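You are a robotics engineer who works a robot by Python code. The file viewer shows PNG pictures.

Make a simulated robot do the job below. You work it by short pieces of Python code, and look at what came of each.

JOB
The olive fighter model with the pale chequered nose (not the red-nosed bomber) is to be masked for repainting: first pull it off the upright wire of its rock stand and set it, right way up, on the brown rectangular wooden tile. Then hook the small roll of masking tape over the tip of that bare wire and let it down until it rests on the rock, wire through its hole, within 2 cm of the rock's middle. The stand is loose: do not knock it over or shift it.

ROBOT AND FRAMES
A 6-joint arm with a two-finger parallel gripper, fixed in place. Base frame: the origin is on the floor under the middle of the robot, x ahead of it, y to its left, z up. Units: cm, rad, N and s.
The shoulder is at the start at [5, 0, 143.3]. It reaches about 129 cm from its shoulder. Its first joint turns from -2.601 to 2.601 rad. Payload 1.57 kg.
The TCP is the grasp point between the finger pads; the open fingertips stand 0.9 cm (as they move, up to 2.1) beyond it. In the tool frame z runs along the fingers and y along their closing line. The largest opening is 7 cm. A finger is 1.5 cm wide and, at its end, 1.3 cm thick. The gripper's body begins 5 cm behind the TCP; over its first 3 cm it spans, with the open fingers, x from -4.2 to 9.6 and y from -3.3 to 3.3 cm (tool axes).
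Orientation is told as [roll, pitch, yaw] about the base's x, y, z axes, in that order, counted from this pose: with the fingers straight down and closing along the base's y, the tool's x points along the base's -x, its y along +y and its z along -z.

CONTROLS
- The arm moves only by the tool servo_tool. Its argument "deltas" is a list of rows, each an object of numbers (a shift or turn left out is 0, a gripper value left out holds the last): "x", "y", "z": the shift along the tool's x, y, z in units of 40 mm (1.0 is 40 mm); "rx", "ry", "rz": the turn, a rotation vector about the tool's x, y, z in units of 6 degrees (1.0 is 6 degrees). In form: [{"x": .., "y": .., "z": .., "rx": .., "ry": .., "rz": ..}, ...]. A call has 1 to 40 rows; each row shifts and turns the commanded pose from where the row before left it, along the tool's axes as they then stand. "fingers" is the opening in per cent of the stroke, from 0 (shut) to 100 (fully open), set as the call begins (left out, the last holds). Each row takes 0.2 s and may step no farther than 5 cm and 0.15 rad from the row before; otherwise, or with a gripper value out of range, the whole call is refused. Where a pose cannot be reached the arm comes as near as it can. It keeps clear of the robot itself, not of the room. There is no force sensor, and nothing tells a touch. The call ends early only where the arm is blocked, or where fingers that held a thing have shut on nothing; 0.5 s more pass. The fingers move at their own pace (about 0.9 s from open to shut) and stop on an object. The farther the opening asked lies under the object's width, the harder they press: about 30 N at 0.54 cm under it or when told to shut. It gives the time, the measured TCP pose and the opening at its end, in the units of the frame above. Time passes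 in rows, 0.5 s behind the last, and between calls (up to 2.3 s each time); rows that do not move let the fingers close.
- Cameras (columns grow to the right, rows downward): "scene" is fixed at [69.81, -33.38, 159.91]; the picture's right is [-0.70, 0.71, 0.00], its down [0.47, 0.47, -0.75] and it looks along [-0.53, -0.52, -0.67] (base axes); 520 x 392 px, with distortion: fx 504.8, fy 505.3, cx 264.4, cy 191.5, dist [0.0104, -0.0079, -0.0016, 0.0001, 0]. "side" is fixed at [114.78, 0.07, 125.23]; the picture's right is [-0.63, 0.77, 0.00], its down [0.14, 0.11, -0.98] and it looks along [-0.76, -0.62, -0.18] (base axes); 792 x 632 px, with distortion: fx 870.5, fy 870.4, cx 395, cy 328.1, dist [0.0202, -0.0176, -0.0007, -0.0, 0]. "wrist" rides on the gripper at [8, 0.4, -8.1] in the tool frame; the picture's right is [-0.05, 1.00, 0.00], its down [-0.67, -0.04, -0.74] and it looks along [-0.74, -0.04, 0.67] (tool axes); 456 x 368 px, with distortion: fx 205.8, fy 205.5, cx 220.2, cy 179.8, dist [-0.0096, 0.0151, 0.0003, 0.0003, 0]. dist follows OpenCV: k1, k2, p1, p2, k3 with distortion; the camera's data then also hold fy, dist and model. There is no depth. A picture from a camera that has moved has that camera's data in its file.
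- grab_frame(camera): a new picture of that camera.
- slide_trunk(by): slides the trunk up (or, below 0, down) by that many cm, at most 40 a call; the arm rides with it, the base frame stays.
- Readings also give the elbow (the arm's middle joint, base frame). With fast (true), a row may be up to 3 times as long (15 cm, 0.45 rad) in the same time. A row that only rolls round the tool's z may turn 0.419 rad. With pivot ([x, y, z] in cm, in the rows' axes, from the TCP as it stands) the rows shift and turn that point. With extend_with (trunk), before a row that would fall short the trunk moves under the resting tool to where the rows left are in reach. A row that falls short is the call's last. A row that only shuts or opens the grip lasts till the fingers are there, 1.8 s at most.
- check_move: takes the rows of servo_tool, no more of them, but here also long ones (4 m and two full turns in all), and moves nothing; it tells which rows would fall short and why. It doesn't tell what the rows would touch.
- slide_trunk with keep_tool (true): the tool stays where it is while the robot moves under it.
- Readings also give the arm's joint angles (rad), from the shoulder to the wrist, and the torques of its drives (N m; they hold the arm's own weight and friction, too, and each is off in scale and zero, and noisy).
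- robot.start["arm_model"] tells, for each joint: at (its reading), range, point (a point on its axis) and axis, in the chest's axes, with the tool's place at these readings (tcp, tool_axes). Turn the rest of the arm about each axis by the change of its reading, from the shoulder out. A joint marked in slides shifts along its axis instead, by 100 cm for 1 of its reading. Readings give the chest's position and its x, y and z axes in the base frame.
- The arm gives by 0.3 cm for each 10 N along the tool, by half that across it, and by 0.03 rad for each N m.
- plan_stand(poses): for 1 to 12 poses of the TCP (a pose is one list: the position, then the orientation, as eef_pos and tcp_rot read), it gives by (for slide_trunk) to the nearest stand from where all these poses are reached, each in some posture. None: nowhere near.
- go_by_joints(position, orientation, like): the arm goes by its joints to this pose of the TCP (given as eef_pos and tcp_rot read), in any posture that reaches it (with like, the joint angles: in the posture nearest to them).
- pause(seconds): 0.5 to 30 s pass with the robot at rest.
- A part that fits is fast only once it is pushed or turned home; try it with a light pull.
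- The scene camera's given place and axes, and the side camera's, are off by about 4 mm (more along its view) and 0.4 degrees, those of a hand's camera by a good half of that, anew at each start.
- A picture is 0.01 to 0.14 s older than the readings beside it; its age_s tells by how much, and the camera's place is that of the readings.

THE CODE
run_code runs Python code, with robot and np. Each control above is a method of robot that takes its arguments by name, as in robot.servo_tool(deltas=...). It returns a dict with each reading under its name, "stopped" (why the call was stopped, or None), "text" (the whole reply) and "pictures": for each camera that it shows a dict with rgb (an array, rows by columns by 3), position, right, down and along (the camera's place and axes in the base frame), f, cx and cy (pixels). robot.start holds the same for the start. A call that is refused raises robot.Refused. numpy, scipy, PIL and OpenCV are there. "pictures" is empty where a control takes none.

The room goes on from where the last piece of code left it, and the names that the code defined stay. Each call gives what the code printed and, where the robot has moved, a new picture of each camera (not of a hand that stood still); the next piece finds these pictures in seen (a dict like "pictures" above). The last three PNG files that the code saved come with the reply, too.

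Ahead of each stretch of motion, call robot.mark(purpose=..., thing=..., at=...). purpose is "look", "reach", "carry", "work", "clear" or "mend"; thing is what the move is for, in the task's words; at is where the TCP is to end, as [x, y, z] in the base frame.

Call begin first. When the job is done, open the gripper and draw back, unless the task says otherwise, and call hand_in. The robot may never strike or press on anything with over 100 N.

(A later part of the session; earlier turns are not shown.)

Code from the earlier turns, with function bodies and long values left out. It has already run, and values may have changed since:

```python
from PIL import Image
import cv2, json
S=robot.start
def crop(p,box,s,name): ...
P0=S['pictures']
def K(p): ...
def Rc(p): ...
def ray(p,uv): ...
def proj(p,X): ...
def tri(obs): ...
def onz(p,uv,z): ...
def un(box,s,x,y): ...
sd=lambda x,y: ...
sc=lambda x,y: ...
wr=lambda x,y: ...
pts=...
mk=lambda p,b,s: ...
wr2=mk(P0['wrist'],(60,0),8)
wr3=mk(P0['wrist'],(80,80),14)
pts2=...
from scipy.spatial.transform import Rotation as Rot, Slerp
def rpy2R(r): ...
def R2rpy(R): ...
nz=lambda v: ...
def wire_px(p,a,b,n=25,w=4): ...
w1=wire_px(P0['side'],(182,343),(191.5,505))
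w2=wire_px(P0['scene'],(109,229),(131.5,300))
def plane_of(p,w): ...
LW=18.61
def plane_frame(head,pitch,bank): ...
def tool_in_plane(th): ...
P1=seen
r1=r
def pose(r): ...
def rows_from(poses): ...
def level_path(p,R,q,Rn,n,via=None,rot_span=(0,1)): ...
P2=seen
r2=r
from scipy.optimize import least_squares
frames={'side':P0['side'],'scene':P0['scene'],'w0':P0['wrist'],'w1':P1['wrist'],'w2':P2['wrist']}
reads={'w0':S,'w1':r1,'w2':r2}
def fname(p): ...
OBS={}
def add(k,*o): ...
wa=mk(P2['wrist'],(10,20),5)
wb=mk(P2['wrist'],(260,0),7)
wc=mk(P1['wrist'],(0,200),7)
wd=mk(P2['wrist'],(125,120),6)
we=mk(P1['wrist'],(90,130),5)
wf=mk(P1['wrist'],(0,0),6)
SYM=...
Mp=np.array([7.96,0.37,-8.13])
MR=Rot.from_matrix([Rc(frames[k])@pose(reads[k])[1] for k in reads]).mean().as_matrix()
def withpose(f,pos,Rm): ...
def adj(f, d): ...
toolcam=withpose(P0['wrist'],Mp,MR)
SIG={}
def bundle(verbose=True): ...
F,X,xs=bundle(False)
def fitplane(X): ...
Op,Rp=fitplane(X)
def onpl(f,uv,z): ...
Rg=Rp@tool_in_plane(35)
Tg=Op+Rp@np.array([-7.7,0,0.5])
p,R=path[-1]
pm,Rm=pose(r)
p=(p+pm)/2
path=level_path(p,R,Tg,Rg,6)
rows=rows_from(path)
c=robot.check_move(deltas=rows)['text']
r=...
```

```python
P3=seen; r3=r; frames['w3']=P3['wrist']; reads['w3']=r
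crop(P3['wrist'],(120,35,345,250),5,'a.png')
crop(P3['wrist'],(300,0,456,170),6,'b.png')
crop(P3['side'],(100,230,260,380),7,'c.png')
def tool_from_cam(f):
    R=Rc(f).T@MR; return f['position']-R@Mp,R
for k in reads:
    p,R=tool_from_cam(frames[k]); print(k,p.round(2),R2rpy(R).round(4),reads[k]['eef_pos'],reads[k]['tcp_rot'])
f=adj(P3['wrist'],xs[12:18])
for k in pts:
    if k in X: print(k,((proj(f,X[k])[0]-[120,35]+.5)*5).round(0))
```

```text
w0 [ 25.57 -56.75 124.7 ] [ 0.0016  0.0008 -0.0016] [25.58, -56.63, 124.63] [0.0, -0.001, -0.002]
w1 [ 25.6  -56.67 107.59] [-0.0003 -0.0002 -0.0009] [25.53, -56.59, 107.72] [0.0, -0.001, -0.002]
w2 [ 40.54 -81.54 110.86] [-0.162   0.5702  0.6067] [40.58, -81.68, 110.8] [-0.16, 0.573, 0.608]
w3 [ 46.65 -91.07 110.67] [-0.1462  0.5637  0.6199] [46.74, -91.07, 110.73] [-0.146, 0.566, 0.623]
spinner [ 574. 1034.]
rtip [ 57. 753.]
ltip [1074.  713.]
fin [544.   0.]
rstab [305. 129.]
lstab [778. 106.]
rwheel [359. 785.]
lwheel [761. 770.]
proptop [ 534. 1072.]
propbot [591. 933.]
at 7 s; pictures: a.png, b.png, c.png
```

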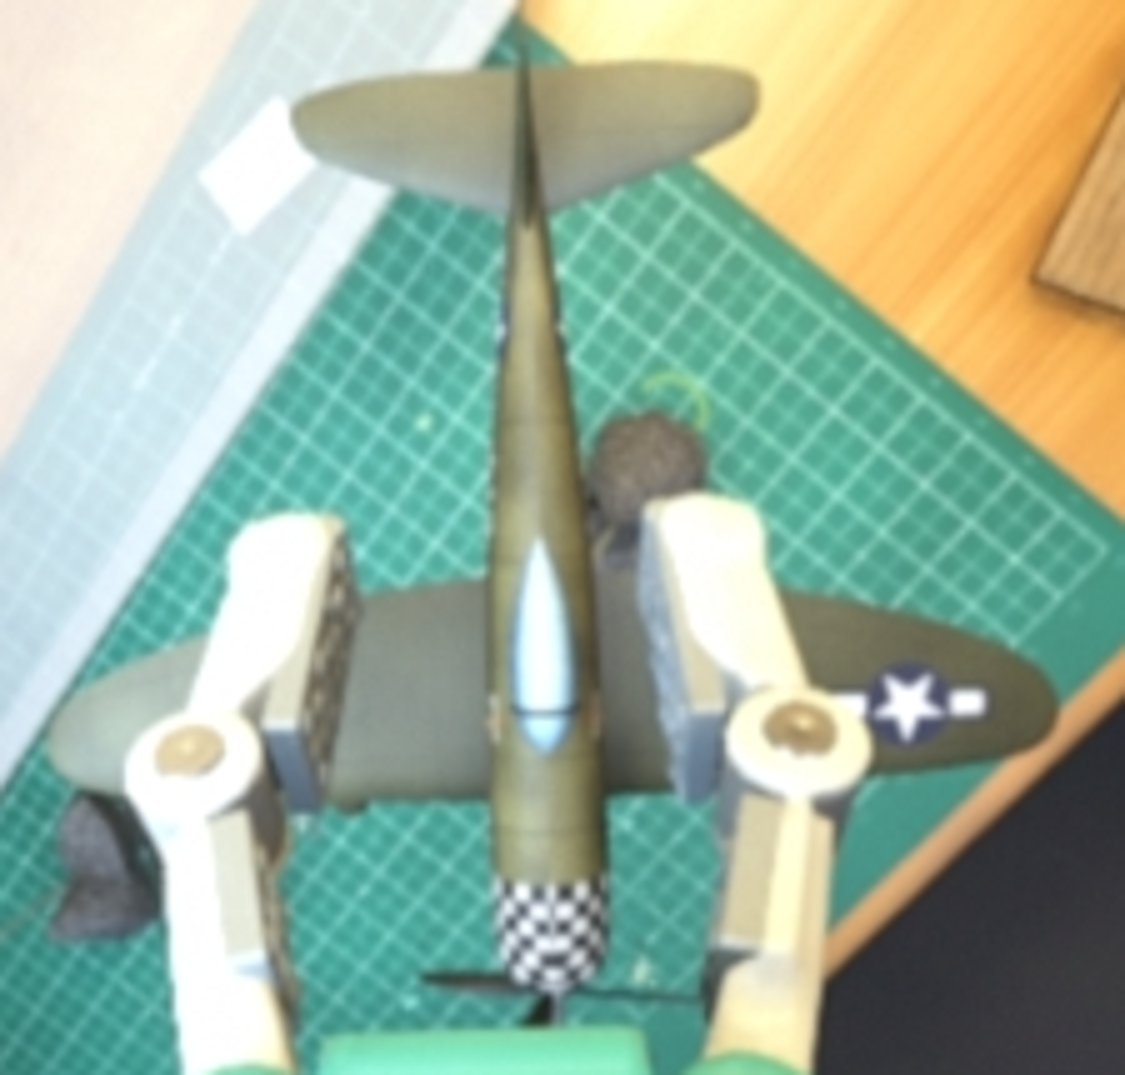

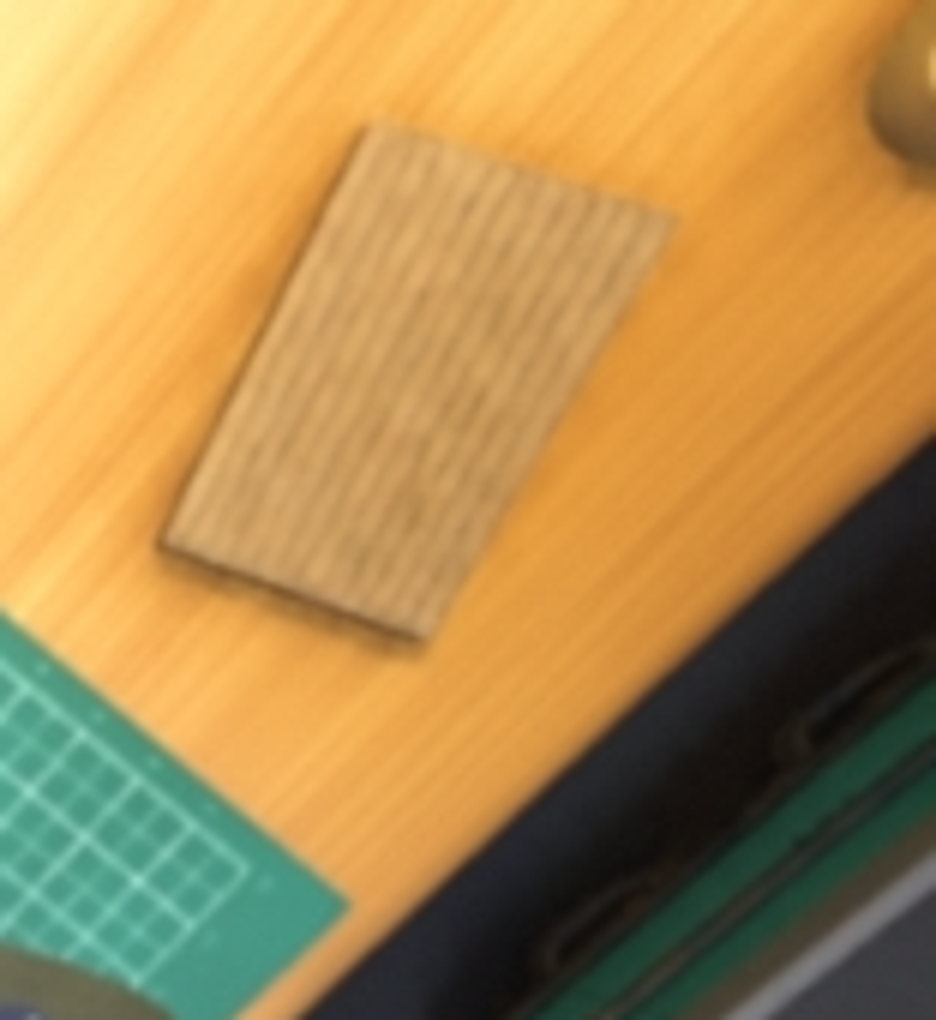

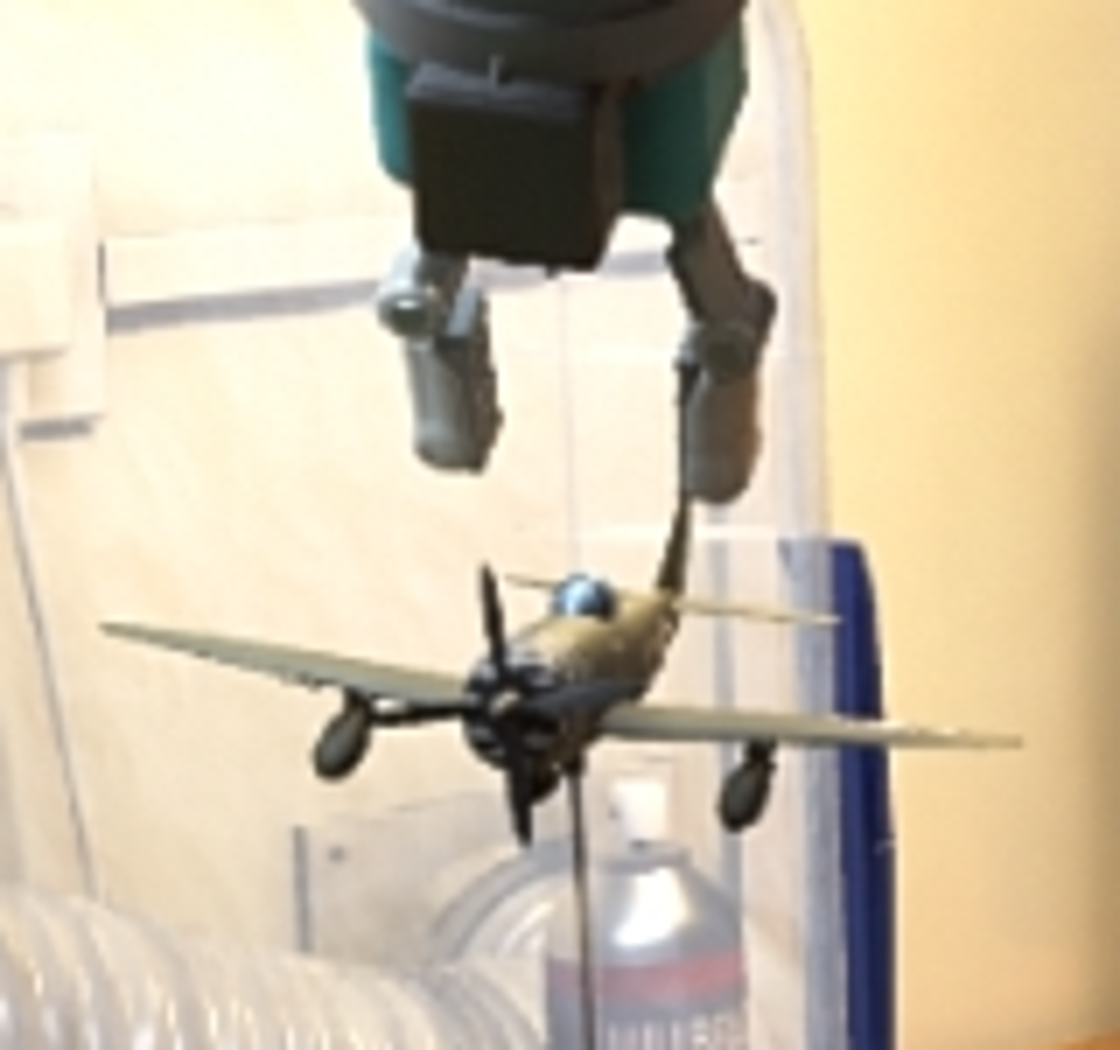

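```python
wg=mk(P3['wrist'],(120,35),5); wh=mk(P3['wrist'],(300,0),6)
add('rtip',wg(47,745));add('ltip',wg(1060,706));add('rstab',wg(291,120));add('lstab',wg(761,95));add('spinner',wg(558,1024))
add('crear',wg(539,534),wa(415,553));add('cfront',wg(546,752),wa(445,750));add('gridc',wh(248,869));add('matcorner',wh(352,906));add('sp3',wg(423,423))
add('t1',wh(163,538));add('t2',wh(429,640));add('t3',wh(681,216));add('t4',wh(371,120))
add('star',wg(908,704),sc(848,574),wr(393,500),wc(149,408)); add('propr',wg(420,977),sc(331,691),sd(366,367),wa(413,980))
SYM+= [(wg(300,728)[1],wg(686,712)[1],3.48),(wg(320,810)[1],wg(680,799)[1],3.48)]
F,X,xs=bundle(True)
Op,Rp=fitplane(X); print(Op,np.degrees(Rot.from_matrix(Rp).as_euler('ZYX')))
for k in list(pts)+['crear','cfront','star','propr']:
    if k in X: print(k,((X[k]-Op)@Rp).round(2))
for n,uv,z in [('TE l',(600,570),-1.0),('TE r',(486,576),-1.0),('TE r2',(380,592),-1.0),('LE l',(610,797),-.9),('fus',(487,560),0),('fus',(594,556),0),('fus',(490,500),0),('fus',(588,496),0),('fus',(494,420),0),('fus',(578,416),0),('fus',(494,860),0),('fus',(607,856),0)]: print(n,onpl(F['w3'],wg(*uv)[1],z).round(2))
def tool_true(fa):
    tc=adj(toolcam,xs[12:18]); R=Rc(fa).T@Rc(tc); return fa['position']-R@tc['position'],R
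pt,Rt=tool_true(F['w3']); print(pt,R2rpy(Rt)); print('tool in plane',(pt-Op)@Rp,(pt-[0,0,4.3]-Op)@Rp); print(np.degrees(Rot.from_matrix(Rt.T@Rp@tool_in_plane(35)).as_rotvec()))
```

```text
[[ 0.071 -0.026 -0.12   0.001  0.003  0.001]
 [-0.166  0.203 -0.548  0.002 -0.    -0.001]
 [ 0.081  0.066  0.103  0.003 -0.002 -0.002]
 [ 0.015  0.018  0.002  0.    -0.001  0.001]
 [-0.017 -0.004 -0.021  0.     0.001 -0.001]
 [-0.046 -0.065  0.042 -0.     0.    -0.   ]
 [ 0.052  0.05  -0.017  0.001 -0.     0.   ]]
[[1.07, -2.13], [-0.12, -2.14], [0.85, -2.8], [-0.44, -2.8], [-0.82, 0.59], [0.69, 0.57], [0.98, -1.91], [-0.07, -2.07]]
spinner [ 52.43 -86.16 106.05] {'side': [-0.3, 0.4], 'w0': [0.8, 0.5], 'w2': [-0.1, -0.2], 'w1': [-0.6, 0.2], 'w3': [0.4, 0.0]}
rtip [ 53.89 -95.95 106.5 ] {'side': [-0.1, 0.2], 'scene': [0.1, -0.9], 'w2': [0.3, 0.4], 'w3': [-0.2, -0.1]}
ltip [ 43.23 -83.3  104.4 ] {'side': [0.2, -0.3], 'scene': [0.1, 0.5], 'w2': [-0.2, 0.0], 'w3': [0.0, -0.1]}
fin [ 40.92 -95.6  107.6 ] {'side': [0.8, 0.6], 'scene': [0.3, 0.5], 'w2': [-0.6, 0.1]}
rstab [ 43.71 -97.93 105.9 ] {'side': [-0.1, -0.1], 'scene': [0.2, -0.4], 'w2': [0.2, 0.1], 'w3': [-0.1, -0.0]}
lstab [ 39.52 -92.89 105.04] {'side': [0.5, 0.0], 'scene': [-0.1, 0.5], 'w2': [-0.3, -0.2], 'w3': [0.0, 0.1]}
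rwheel [ 51.88 -91.68 104.57] {'side': [-0.1, -0.0], 'scene': [0.1, 0.0]}
lwheel [ 47.29 -86.2  103.65] {'side': [-0.1, -0.0], 'scene': [0.2, 0.0]}
proptop [ 52.03 -86.95 108.39] {'side': [0.2, -0.2], 'scene': [-0.4, -0.0], 'w0': [-0.3, -0.0], 'w2': [0.1, -0.0], 'w1': [0.2, -0.1]}
propbot [ 51.89 -86.39 103.45] {'side': [-0.0, -0.0], 'scene': [0.0, 0.0]}
t1 [ 30.72 -83.52  76.01] {'side': [0.3, -0.1], 'scene': [-0.0, -0.3], 'w0': [0.0, -0.1], 'w2': [-0.6, 0.2], 'w1': [0.1, -0.3], 'w3': [-0.0, 0.2]}
t2 [ 28.13 -74.93  76.03] {'side': [-0.1, 0.0], 'scene': [0.1, -0.2], 'w0': [0.1, -0.3], 'w2': [-0.3, 0.6], 'w1': [-0.1, -0.1], 'w3': [0.1, 0.0]}
t3 [ 16.79 -78.49  76.08] {'side': [-0.3, -0.0], 'scene': [0.2, -0.0], 'w2': [0.6, -0.2], 'w3': [-0.4, 0.2]}
t4 [ 19.44 -86.97  76.07] {'side': [-0.4, 0.2], 'scene': [0.1, 0.2], 'w2': [-0.2, 0.0], 'w3': [0.6, -0.1]}
tapetop [ 10.4  -75.44  76.89] {'side': [0.0, -0.0], 'scene': [-0.0, -0.0]}
wirebase [ 47.35 -90.64  80.69] {'side': [-0.5, -0.6], 'scene': [0.5, 1.3], 'w0': [-0.2, -0.5], 'w1': [-0.2, -0.1]}
rockA [ 51.42 -89.19  75.3 ] {'side': [0.2, 0.1], 'scene': [-0.4, -0.1]}
rockB [ 45.82 -88.01  75.36] {'side': [0.0, 0.0], 'scene': [-0.0, -0.0]}
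rockC [ 48.49 -92.16  77.71] {'side': [-0.1, -0.0], 'scene': [0.2, 0.0]}
matcorner [ 35.21 -70.1   75.16] {'side': [0.4, 0.0], 'scene': [-0.1, -0.0], 'w0': [0.0, 0.3], 'w2': [0.2, 0.2], 'w1': [-0.3, 0.1], 'w3': [-0.4, -0.3]}
dot1 [ 12.84 -83.19  75.05] {'side': [0.0, 0.0], 'scene': [-0.0, -0.0]}
dot2 [ 10.05 -83.32  75.02] {'side': [0.0, 0.0], 'scene': [-0.0, -0.0]}
dot3 [ 10.05 -85.53  75.11] {'side': [0.0, 0.0], 'scene': [-0.0, -0.0]}
gridc [ 36.37 -73.57  75.23] {'w2': [-0.1, -0.1], 'w1': [0.4, 0.1], 'w0': [-0.3, 0.0], 'w3': [0.1, -0.1]}
sp3 [ 49.91 -99.63  75.42] {'w2': [-0.1, 0.1], 'w1': [0.1, 0.0], 'w0': [0.0, -0.0], 'w3': [0.1, -0.2]}
crear [ 46.03 -91.56 106.38] {'w3': [-0.0, 0.0], 'w2': [0.0, -0.0]}
cfront [ 48.51 -89.45 106.66] {'w3': [0.0, -0.2], 'w2': [-0.0, 0.2]}
star [ 44.69 -85.22 104.7 ] {'w3': [0.1, -0.1], 'scene': [-0.1, -0.0], 'w0': [0.1, 0.1], 'w1': [0.0, -0.0]}
propr [ 53.6  -88.43 105.74] {'w3': [0.1, 0.8], 'scene': [-0.1, 0.2], 'side': [-0.1, -0.2], 'w2': [0.0, -1.5]}
skew 0.23296116467822833
[ 52.43006904 -86.16020323 106.04741703] [40.53912251 -2.33344896 -7.31500311]
spinner [0. 0. 0.]
rtip [-5.23 -8.4  -0.41]
ltip [-5.19  8.27 -0.39]
fin [-14.81   0.03   2.18]
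rstab [-14.27  -3.31   0.01]
lstab [-14.21   3.31  -0.01]
rwheel [-4.06 -3.63 -1.79]
lwheel [-4.03  3.57 -1.8 ]
proptop [-0.72 -0.64  2.32]
propbot [-0.66  0.5  -2.53]
crear [-8.36 -0.03  0.68]
cfront [-5.09 -0.05  0.82]
star [-5.32  5.84 -0.39]
propr [-0.59 -2.43 -0.6 ]
TE l [-7.65  0.96 -1.  ]
TE r [-7.64 -0.92 -1.  ]
TE r2 [-7.45 -2.69 -1.  ]
LE l [-3.78  1.02 -0.9 ]
fus [-7.97 -0.84  0.  ]
fus [-7.95  0.81  0.  ]
fus [-8.87 -0.75  0.  ]
fus [-8.86  0.74  0.  ]
fus [-10.05  -0.63   0.  ]
fus [-10.04   0.63   0.  ]
fus [-3.04 -0.98  0.  ]
fus [-3.04  0.89  0.  ]
[ 46.65758017 -90.99678731 110.69653509] [-0.14604364  0.56315151  0.62028618]
tool in plane [-7.33496105 -0.55480812  4.92128097] [-7.51003602 -0.00776747  0.65981464]
[ 0.31490983  0.07750347 -0.04587957]
at 7 s; pictures: none, as the robot has not moved
```

```python
def shift(d,R,n=2,**kw):
    v=R.T@np.array(d,float)/4/n
    return robot.servo_tool(deltas=[dict(x=float(v[0]),y=float(v[1]),z=float(v[2]))]*n,**kw)
fh=nz([Rp[0,0],Rp[1,0],0])
r=shift(-0.52*fh,Rt,1); print(r['eef_pos'],r['tcp_rot'])
f=r['pictures']['wrist']; p4,R4=tool_from_cam(f); print(p4,(p4-[0,0,4.2]-Op)@Rp)
if ((p4-[0,0,4.2]-Op)@Rp)[0]<-7.8:
    r=robot.slide_trunk(by=-4.2); print(r['text'])
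```

```text
[46.18, -91.14, 110.63] [-0.147, 0.563, 0.623]
Traceback (most recent call last):
  File "code16", line 7, in <module>
    f=r['pictures']['wrist']; p4,R4=tool_from_cam(f); print(p4,(p4-[0,0,4.2]-Op)@Rp)
      ~~~~~~~~~~~~~^^^^^^^^^
KeyError: 'wrist'
at 8 s; pictures: scene, wrist, side
```

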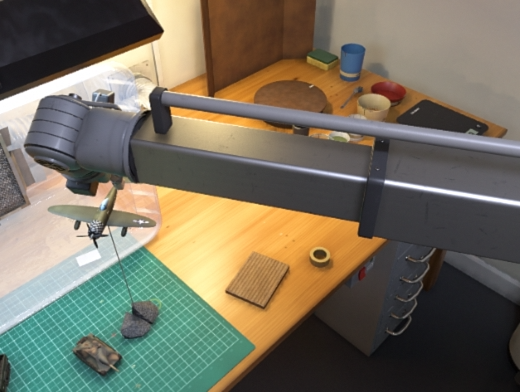

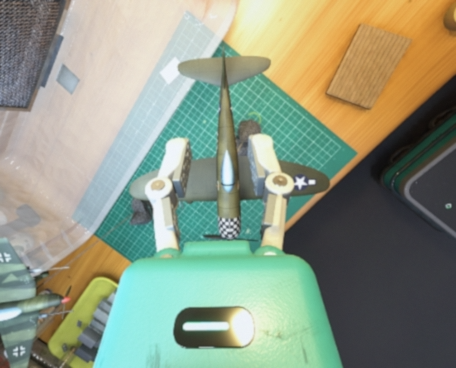

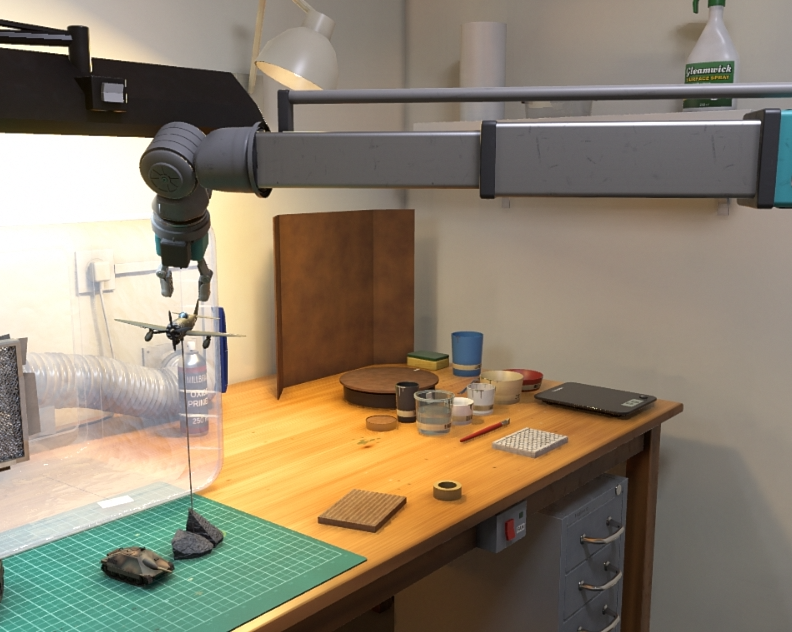

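```python
P4=seen
p4,R4=tool_from_cam(seen['wrist']); print(p4,(p4-[0,0,4.2]-Op)@Rp)
r=robot.slide_trunk(by=-4.2); print(r['text'])
```

```text
[ 46.06325623 -91.30541932 110.6994495 ] [-8.15756946  0.12626583  0.80746816]
t: 8.8
eef_pos: [46.26, -91.23, 106.36]
tcp_rot: [-0.147, 0.565, 0.623]
width: 3.48
joint angles: [1.051, 0.0, 0.251, 0.229, -0.548, -1.37, -1.66]
joint torques: [0.0, 0.06, 0.2, 0.29, -0.65, 0.22, -0.01]
elbow: [47.64, -74.27, 122.12]
trunk travel left (down, up): [-71.5, 25.5]
chest position: [0.06, 0.01, 122.03]
chest axes: [[1.0, 0.0, -0.0001], [0.0, 1.0, 0.0001], [0.0001, -0.0001, 1.0]]
at 9 s; pictures: scene, wrist, side
```

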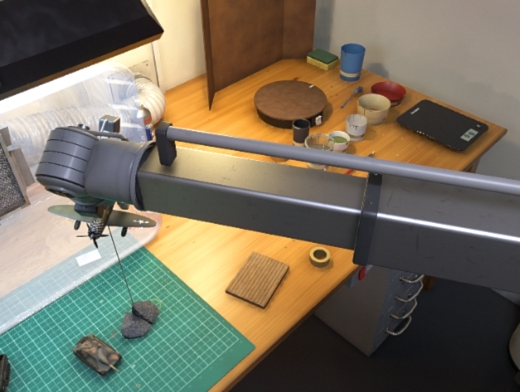

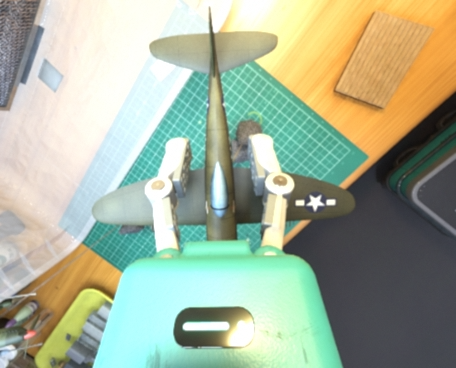

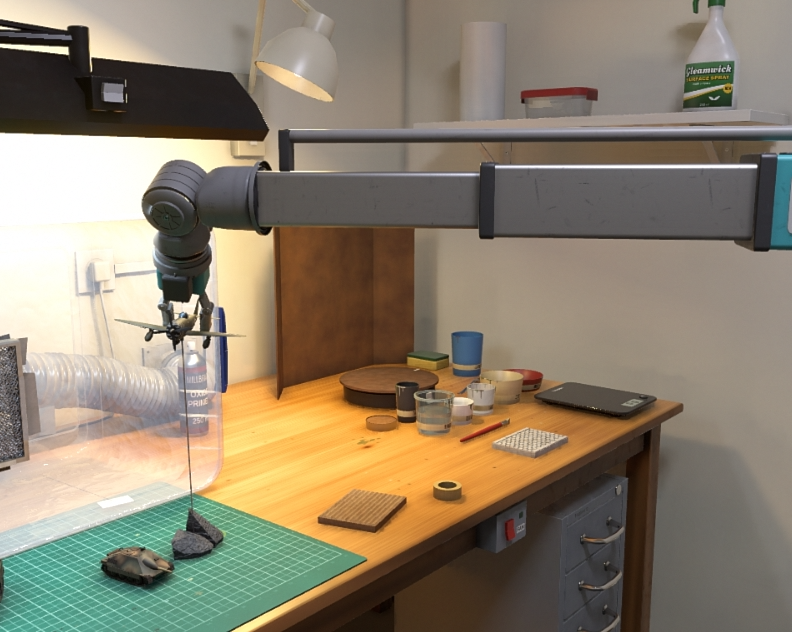

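```python
P5=seen; r5=r; frames['w5']=P5['wrist']; reads['w5']=r
crop(P5['wrist'],(80,20,370,250),4,'a.png')
crop(P5['wrist'],(160,110,280,230),9,'b.png')
crop(P5['side'],(100,270,260,380),7,'c.png')
tc=adj(toolcam,xs[12:18])
print(((proj(tc,[[0,0,0],[0,0,1],[0,-.77,1],[0,.77,1]])-[160,110]+.5)*9).round(0))
g=P5['wrist']['rgb'].astype(float)
for v in (130,140,150): print(v,(g[v,200:238,1]-g[v,200:238,0]).round(0))
```

```text
[[538. 497.]
 [538. 388.]
 [419. 393.]
 [658. 384.]]
130 [ 91.  92.  94.  92.  81.  58.  31.  12.   4.   3.   3.   4.   5.   5.   4.   4.   4.   1.  -1.  -3.  -5.  -6.  -8. -10. -11. -10.  -5.   9.  32.  54.  68.
  74.  75.  74.  69.  56.  35.  14.]
140 [101. 101.  99.  93.  75.  48.  22.   7.   2.   2.   2.   4.   5.   5.   5.   4.   4.   1.   0.  -2.  -2.  -4.  -5.  -7.  -9. -10. -10.  -9.  -4.   9.  21.
  25.  21.  16.  14.  12.  10.   6.]
150 [95. 93. 90. 81. 62. 38. 16.  5.  1.  1.  1.  2.  4.  5.  5.  5.  5.  3.  1.  0. -2. -3. -5. -6. -7. -8. -8. -8. -8. -6. -2.  2.  4.  2. -1. -3. -5. -7.]
at 9 s; pictures: a.png, b.png, c.png
```

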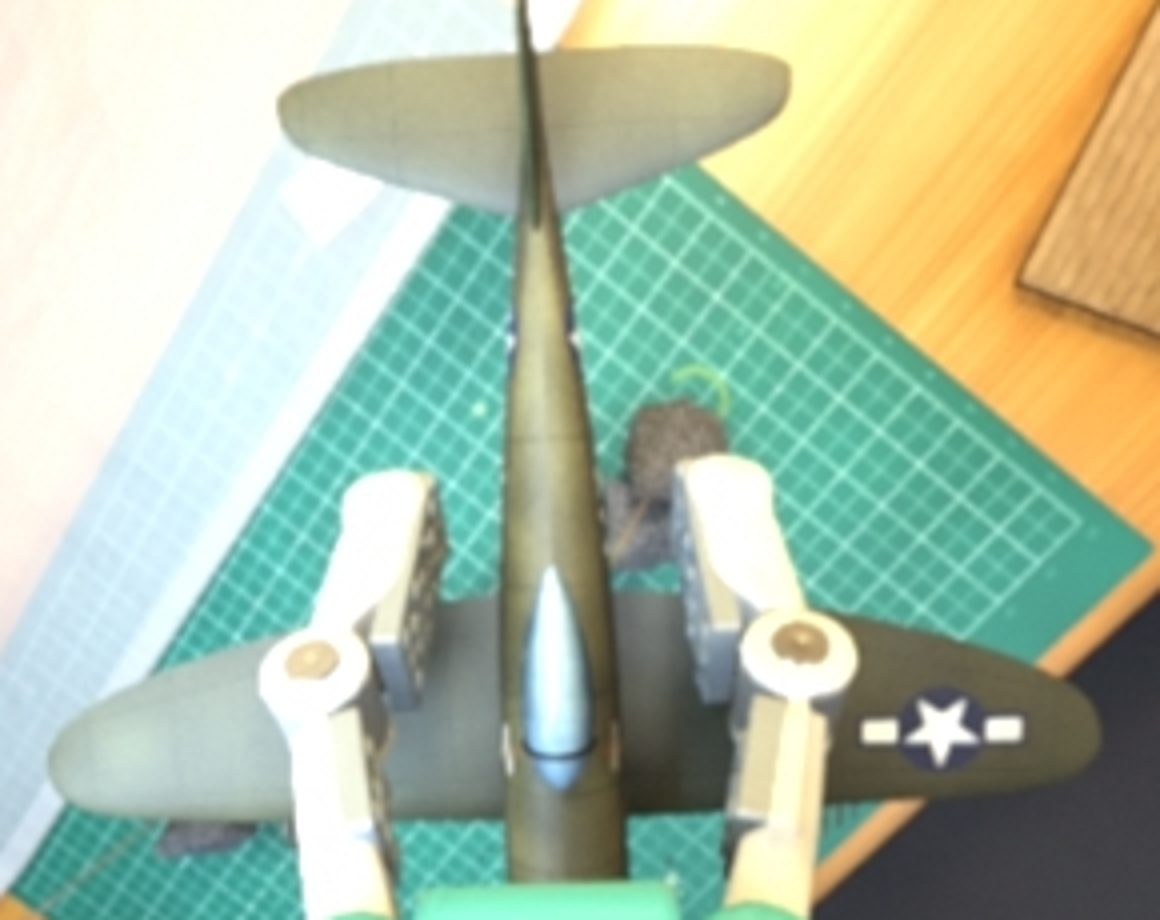

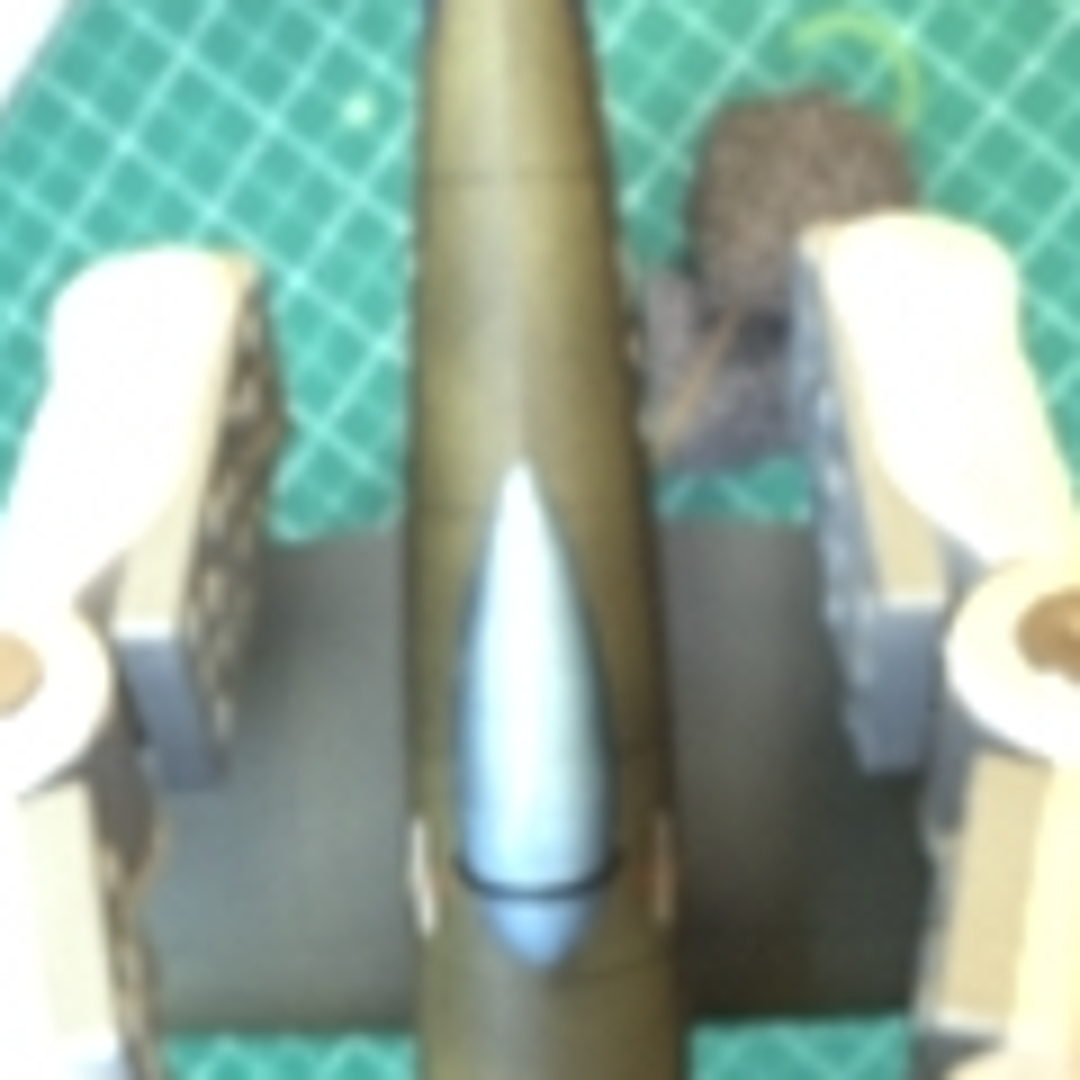

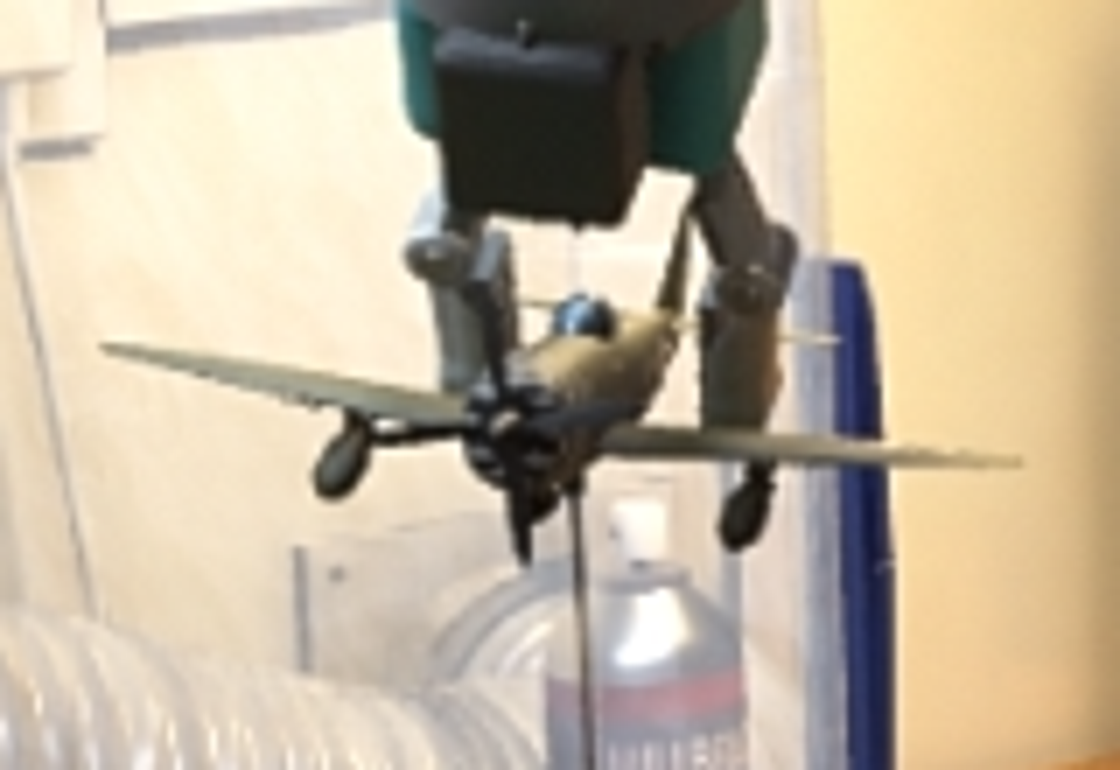

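```python
r=robot.servo_tool(deltas=[{'y':-0.07/4},{},{}],fingers=17.5); print(r['text'])
```

```text
t: 9.9
eef_pos: [46.13, -91.22, 106.55]
tcp_rot: [-0.145, 0.565, 0.625]
width: 1.64
joint angles: [1.051, 0.0, 0.251, 0.229, -0.55, -1.37, -1.662]
joint torques: [-0.45, 0.04, -0.34, -0.27, -0.66, 0.27, 0.06]
elbow: [47.64, -74.27, 122.12]
joints allow a turn about the tool's z of: [4.538, -1.222]
trunk travel left (down, up): [-71.5, 25.5]
chest position: [-0.1, -0.0, 121.99]
chest axes: [[1.0, 0.0, 0.0], [0.0, 1.0, 0.0001], [0.0, -0.0001, 1.0]]
at 10 s; pictures: scene, wrist, side
```

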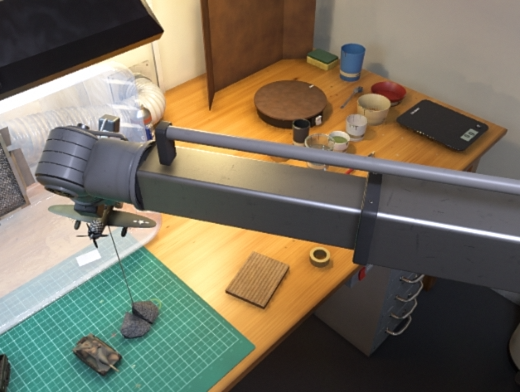

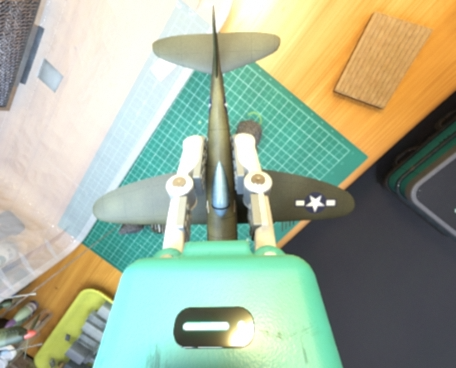

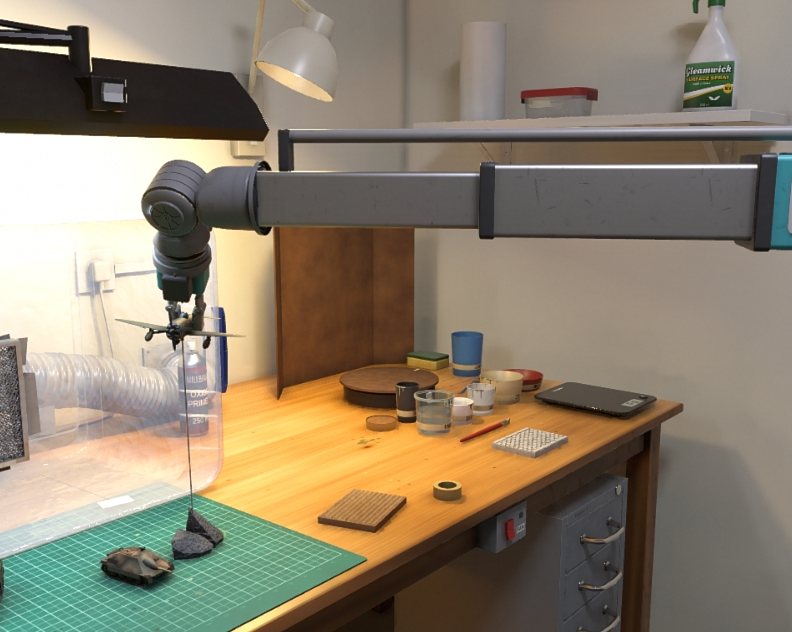

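```python
P6=seen; r6=r
robot.mark(purpose='work',thing='olive fighter model, off the upright wire',at=[46.2,-91.2,110.6])
r=robot.slide_trunk(by=0.7); print(r['text'])
def grab(c): return robot.grab_frame(camera=c)['pictures'][c]
g=grab('side')
def strip(ps,box,s,name):
    ims=[np.array(Image.fromarray(p['rgb']).crop(box).resize(((box[2]-box[0])*s,(box[3]-box[1])*s),Image.BICUBIC)) for p in ps]
    Image.fromarray(np.hstack(ims)).save(name)
strip([P0['side'],P6['side'],g],(165,490,230,570),6,'a.png')
strip([P0['side'],P6['side'],g],(150,290,215,370),6,'b.png')
```

```text
t: 10.5
eef_pos: [46.14, -91.12, 107.29]
tcp_rot: [-0.147, 0.565, 0.623]
width: 1.64
joint angles: [1.051, 0.0, 0.251, 0.229, -0.55, -1.37, -1.66]
joint torques: [0.14, 0.09, 0.39, 0.4, -0.76, 0.31, -0.03]
elbow: [47.91, -74.76, 122.86]
trunk travel left (down, up): [-72.2, 24.8]
chest position: [0.1, -0.03, 122.57]
chest axes: [[1.0, 0.0, 0.0], [0.0, 1.0, 0.0001], [0.0, -0.0001, 1.0]]
at 11 s; pictures: scene, wrist, side, a.png, b.png
```

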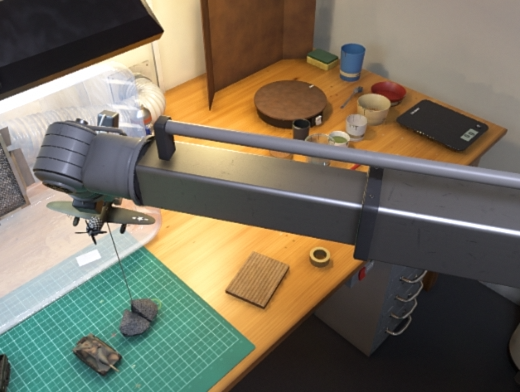

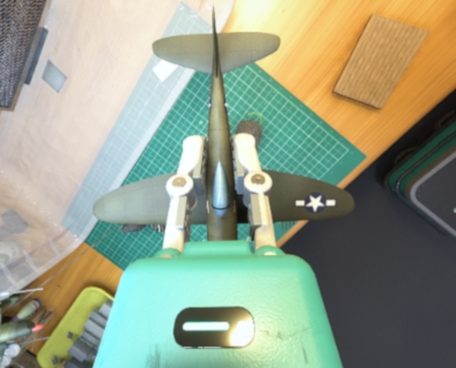

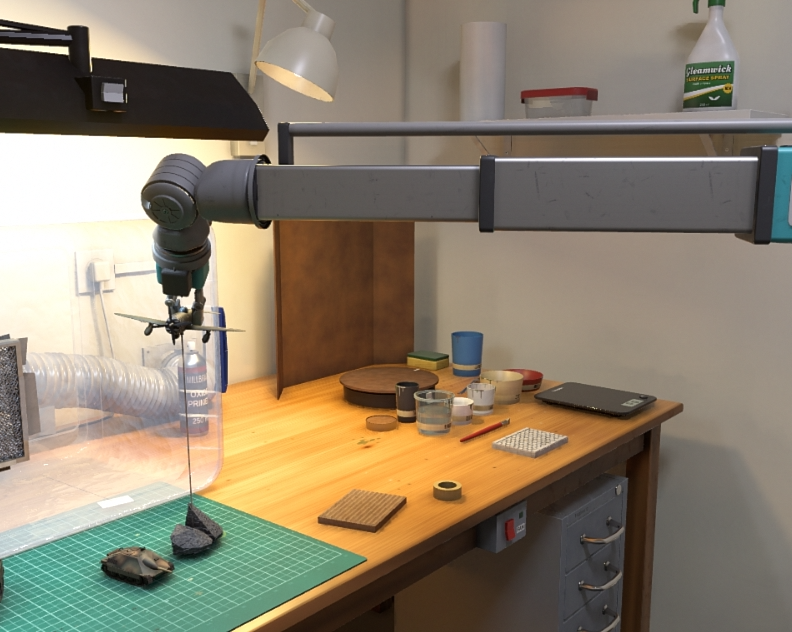

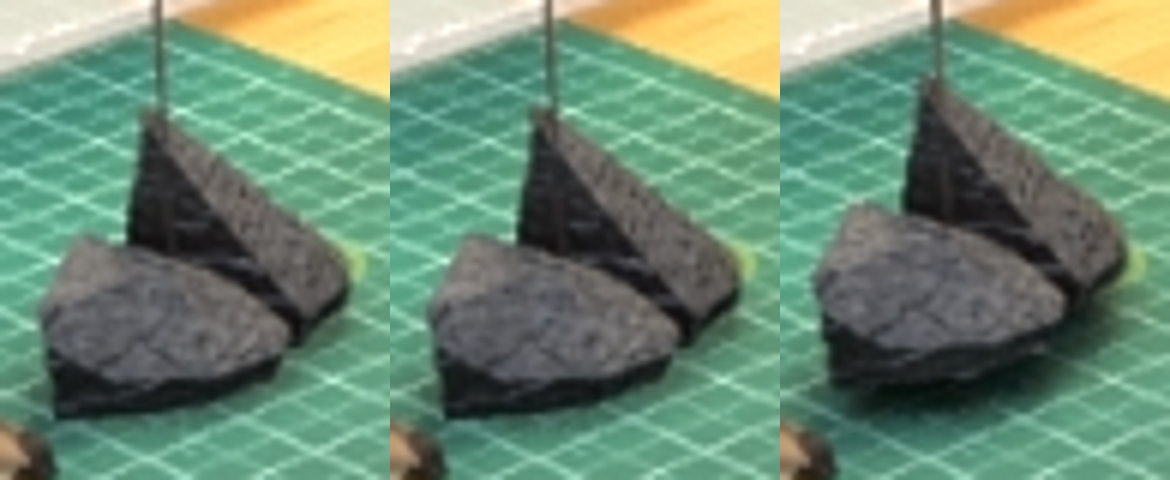

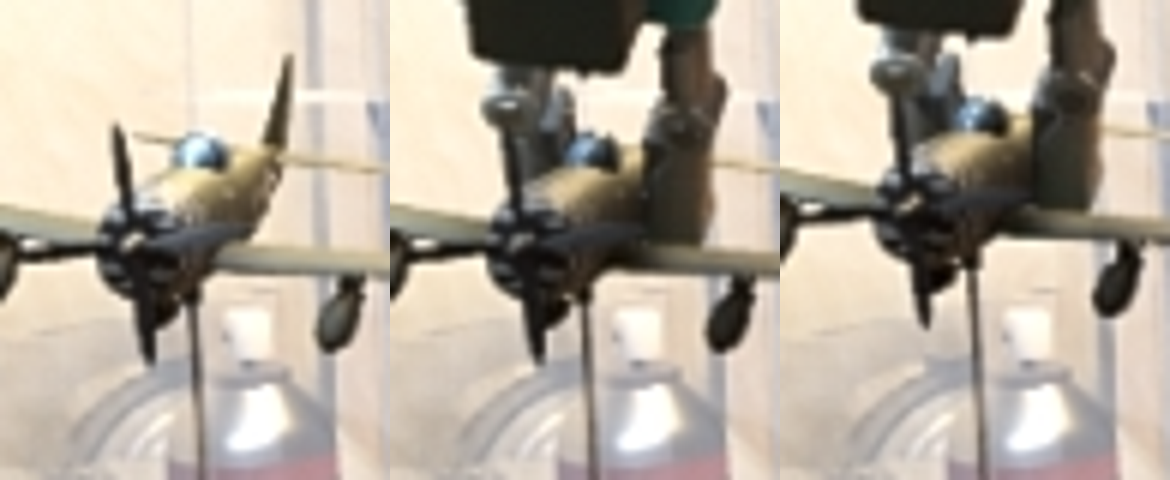

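```python
P7=seen
def gray(p): return cv2.cvtColor(np.ascontiguousarray(p['rgb']),cv2.COLOR_RGB2GRAY).astype(np.float32)
def track(pa,pb,box,rng=12,s=8,mask=None):
    x0,y0,x1,y1=box
    A=cv2.resize(pa['rgb'][y0:y1,x0:x1].astype(np.float32),None,fx=s,fy=s,interpolation=cv2.INTER_CUBIC)
    B=cv2.resize(pb['rgb'][y0-rng:y1+rng,x0-rng:x1+rng].astype(np.float32),None,fx=s,fy=s,interpolation=cv2.INTER_CUBIC)
    if mask is None: m=cv2.matchTemplate(B,A,cv2.TM_CCOEFF_NORMED)
    else:
        M=cv2.resize(mask[y0:y1,x0:x1].astype(np.float32),None,fx=s,fy=s,interpolation=cv2.INTER_NEAREST)
        m=-cv2.matchTemplate(B,A,cv2.TM_SQDIFF,mask=np.dstack([M]*3))
    _,v,_,l=cv2.minMaxLoc(m); return (np.array(l)/s-rng)
def rockmask(p):
    a=p['rgb'].astype(float); return cv2.dilate(((a[...,1]-a[...,0])<15).astype(np.uint8),np.ones((2,2),np.uint8))
def report(sd_,sc_=None):
    print('side rock',track(P6['side'],sd_,(172,507,226,548),mask=rockmask(P6['side'])),'plane',track(P6['side'],sd_,(140,318,185,345),rng=25),end=' ')
    if sc_ is not None: print('scene rock',track(P6['scene'],sc_,(120,300,160,336),mask=rockmask(P6['scene'])),'plane',track(P6['scene'],sc_,(125,216,155,230),rng=20),end='')
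    print()
report(g); report(P7['side'],P7['scene'])
r=robot.pause(seconds=2); print(r['t'],r['joint torques'])
a,b,w=grab('side'),grab('scene'),grab('wrist'); report(a,b)
strip([P6['scene'],b],(110,285,170,345),9,'a.png')
strip([P0['side'],P6['side'],a],(168,322,196,356),14,'b.png')
```

```text
side rock [-0.625 -5.375] plane [-0.375 -6.   ] 
side rock [-0.75 -5.  ] plane [-0.5  -5.75] scene rock [-1.   -2.25] plane [-1.    -3.125]
12.6 [0.11, 0.06, 0.0, 0.27, -0.84, 0.29, 0.0]
side rock [-0.75 -5.  ] plane [-0.5   -5.375] scene rock [-1.  -2.5] plane [-1. -3.]
at 13 s; pictures: scene, wrist, side, a.png, b.png
```

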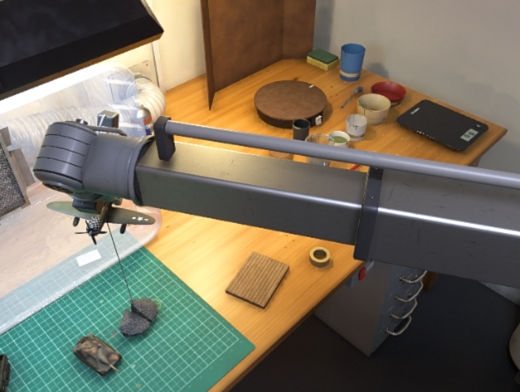

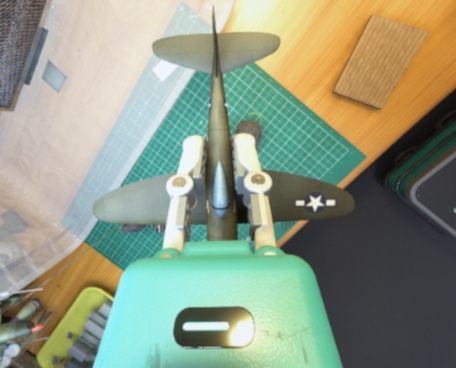

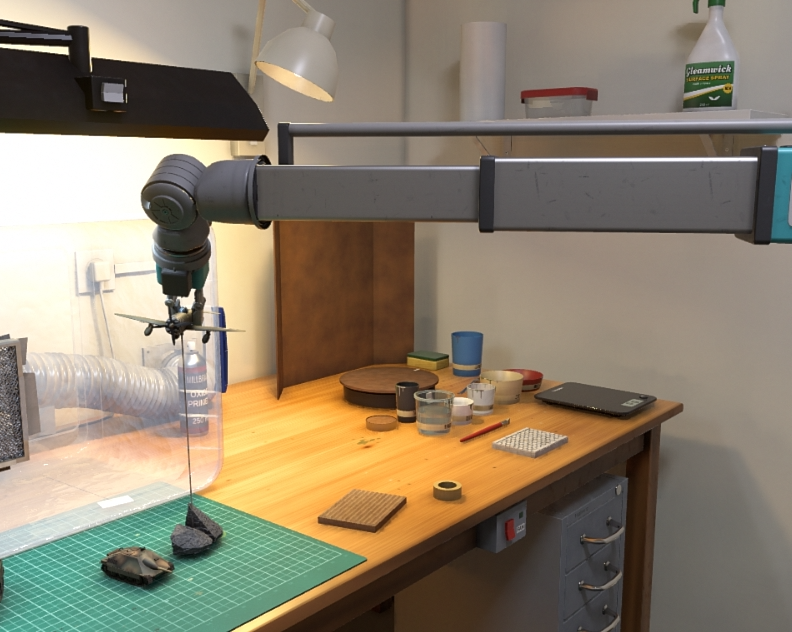

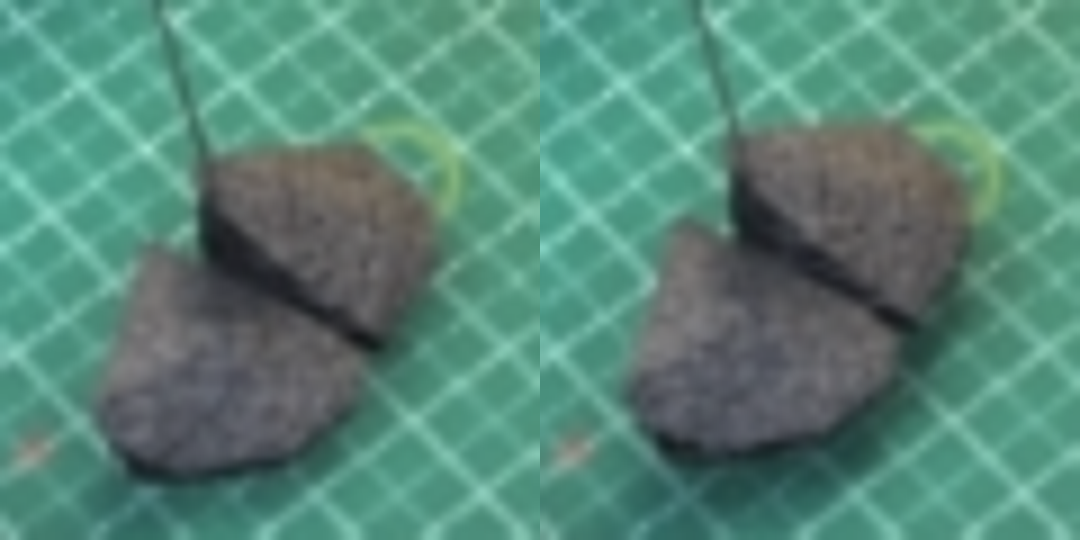

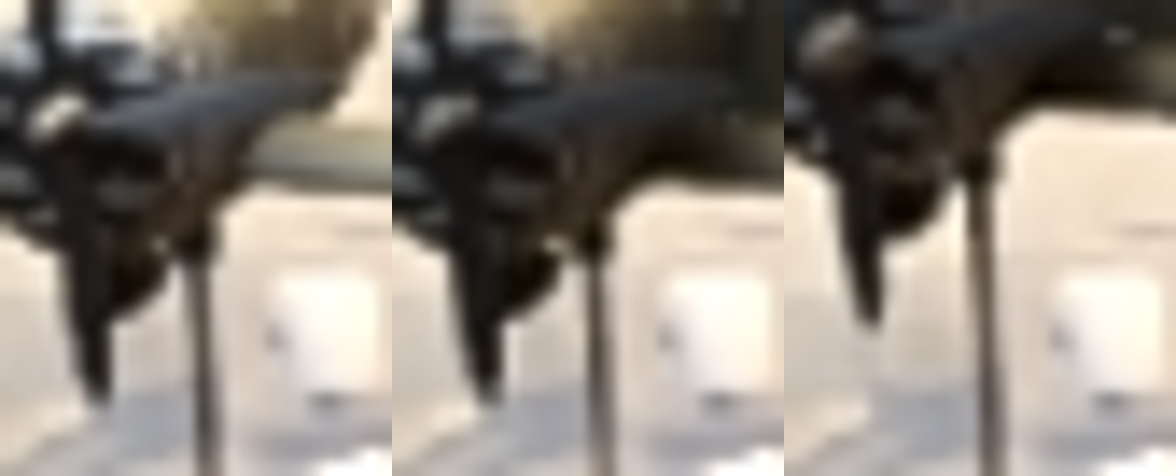

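```python
wi=mk(P5['wrist'],(160,110),9)
def wire_line(F):
    pl=[plane_of(F['side'],w1),plane_of(F['scene'],w2),plane_of(F['w0'],[wr(372,468)[1],wr(524,238)[1]]),plane_of(F['w1'],[wc(100,358)[1],wc(346,2)[1],wf(335,1138)[1],wf(458,950)[1]])]
    A=np.array([n for n,d in pl]); out=[]
    for z in (80.5,104.0):
        b=np.array([d for n,d in pl])-A[:,2]*z; s=np.linalg.lstsq(A[:,:2],b,rcond=None)[0]; out.append(np.array([*s,z])); print(out[-1],A[:,:2]@s-b)
    return out
Wb,Wt=wire_line(F); print('wire dir in plane',nz(Wt-Wb)@Rp,(Wt-Op)@Rp)
# top view of the mat plane from several cameras
def ortho(f,z,c=(47.2,-90.3),h=6,s=40):
    xs_,ys_=np.meshgrid(np.linspace(c[0]-h,c[0]+h,2*h*s),np.linspace(c[1]+h,c[1]-h,2*h*s))
    uv=proj(f,np.c_[xs_.ravel(),ys_.ravel(),np.full(xs_.size,z)]).astype(np.float32).reshape(*xs_.shape,2)
    im=cv2.remap(np.ascontiguousarray(f['rgb']),uv[...,0],uv[...,1],cv2.INTER_CUBIC)
    for P,col in ((Wb,(255,0,0)),(Wt,(255,255,0))): cv2.circle(im,(int((P[0]-c[0]+h)*s),int((c[1]+h-P[1])*s)),3,col,-1)
    return im
f5=adj(P5['wrist'],xs[12:18])
Image.fromarray(np.vstack([np.hstack([ortho(F['w2'],76),ortho(f5,76),ortho(F['scene'],76)]),np.hstack([ortho(F['w0'],75.3),ortho(F['w1'],75.3),ortho(F['side'],75.3)])])).save('a.png')
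```

```text
[ 47.39979475 -90.46908714  80.5       ] [-0.01254023 -0.01393637 -0.04749088  0.05135293]
[ 47.81638581 -90.45341012 104.        ] [ 0.01737194  0.01923827  0.02696474 -0.03227971]
wire dir in plane [ 0.05460065 -0.13805047  0.98891902] [-6.37480836 -0.03395727 -1.80839158]
at 13 s; pictures: a.png
```

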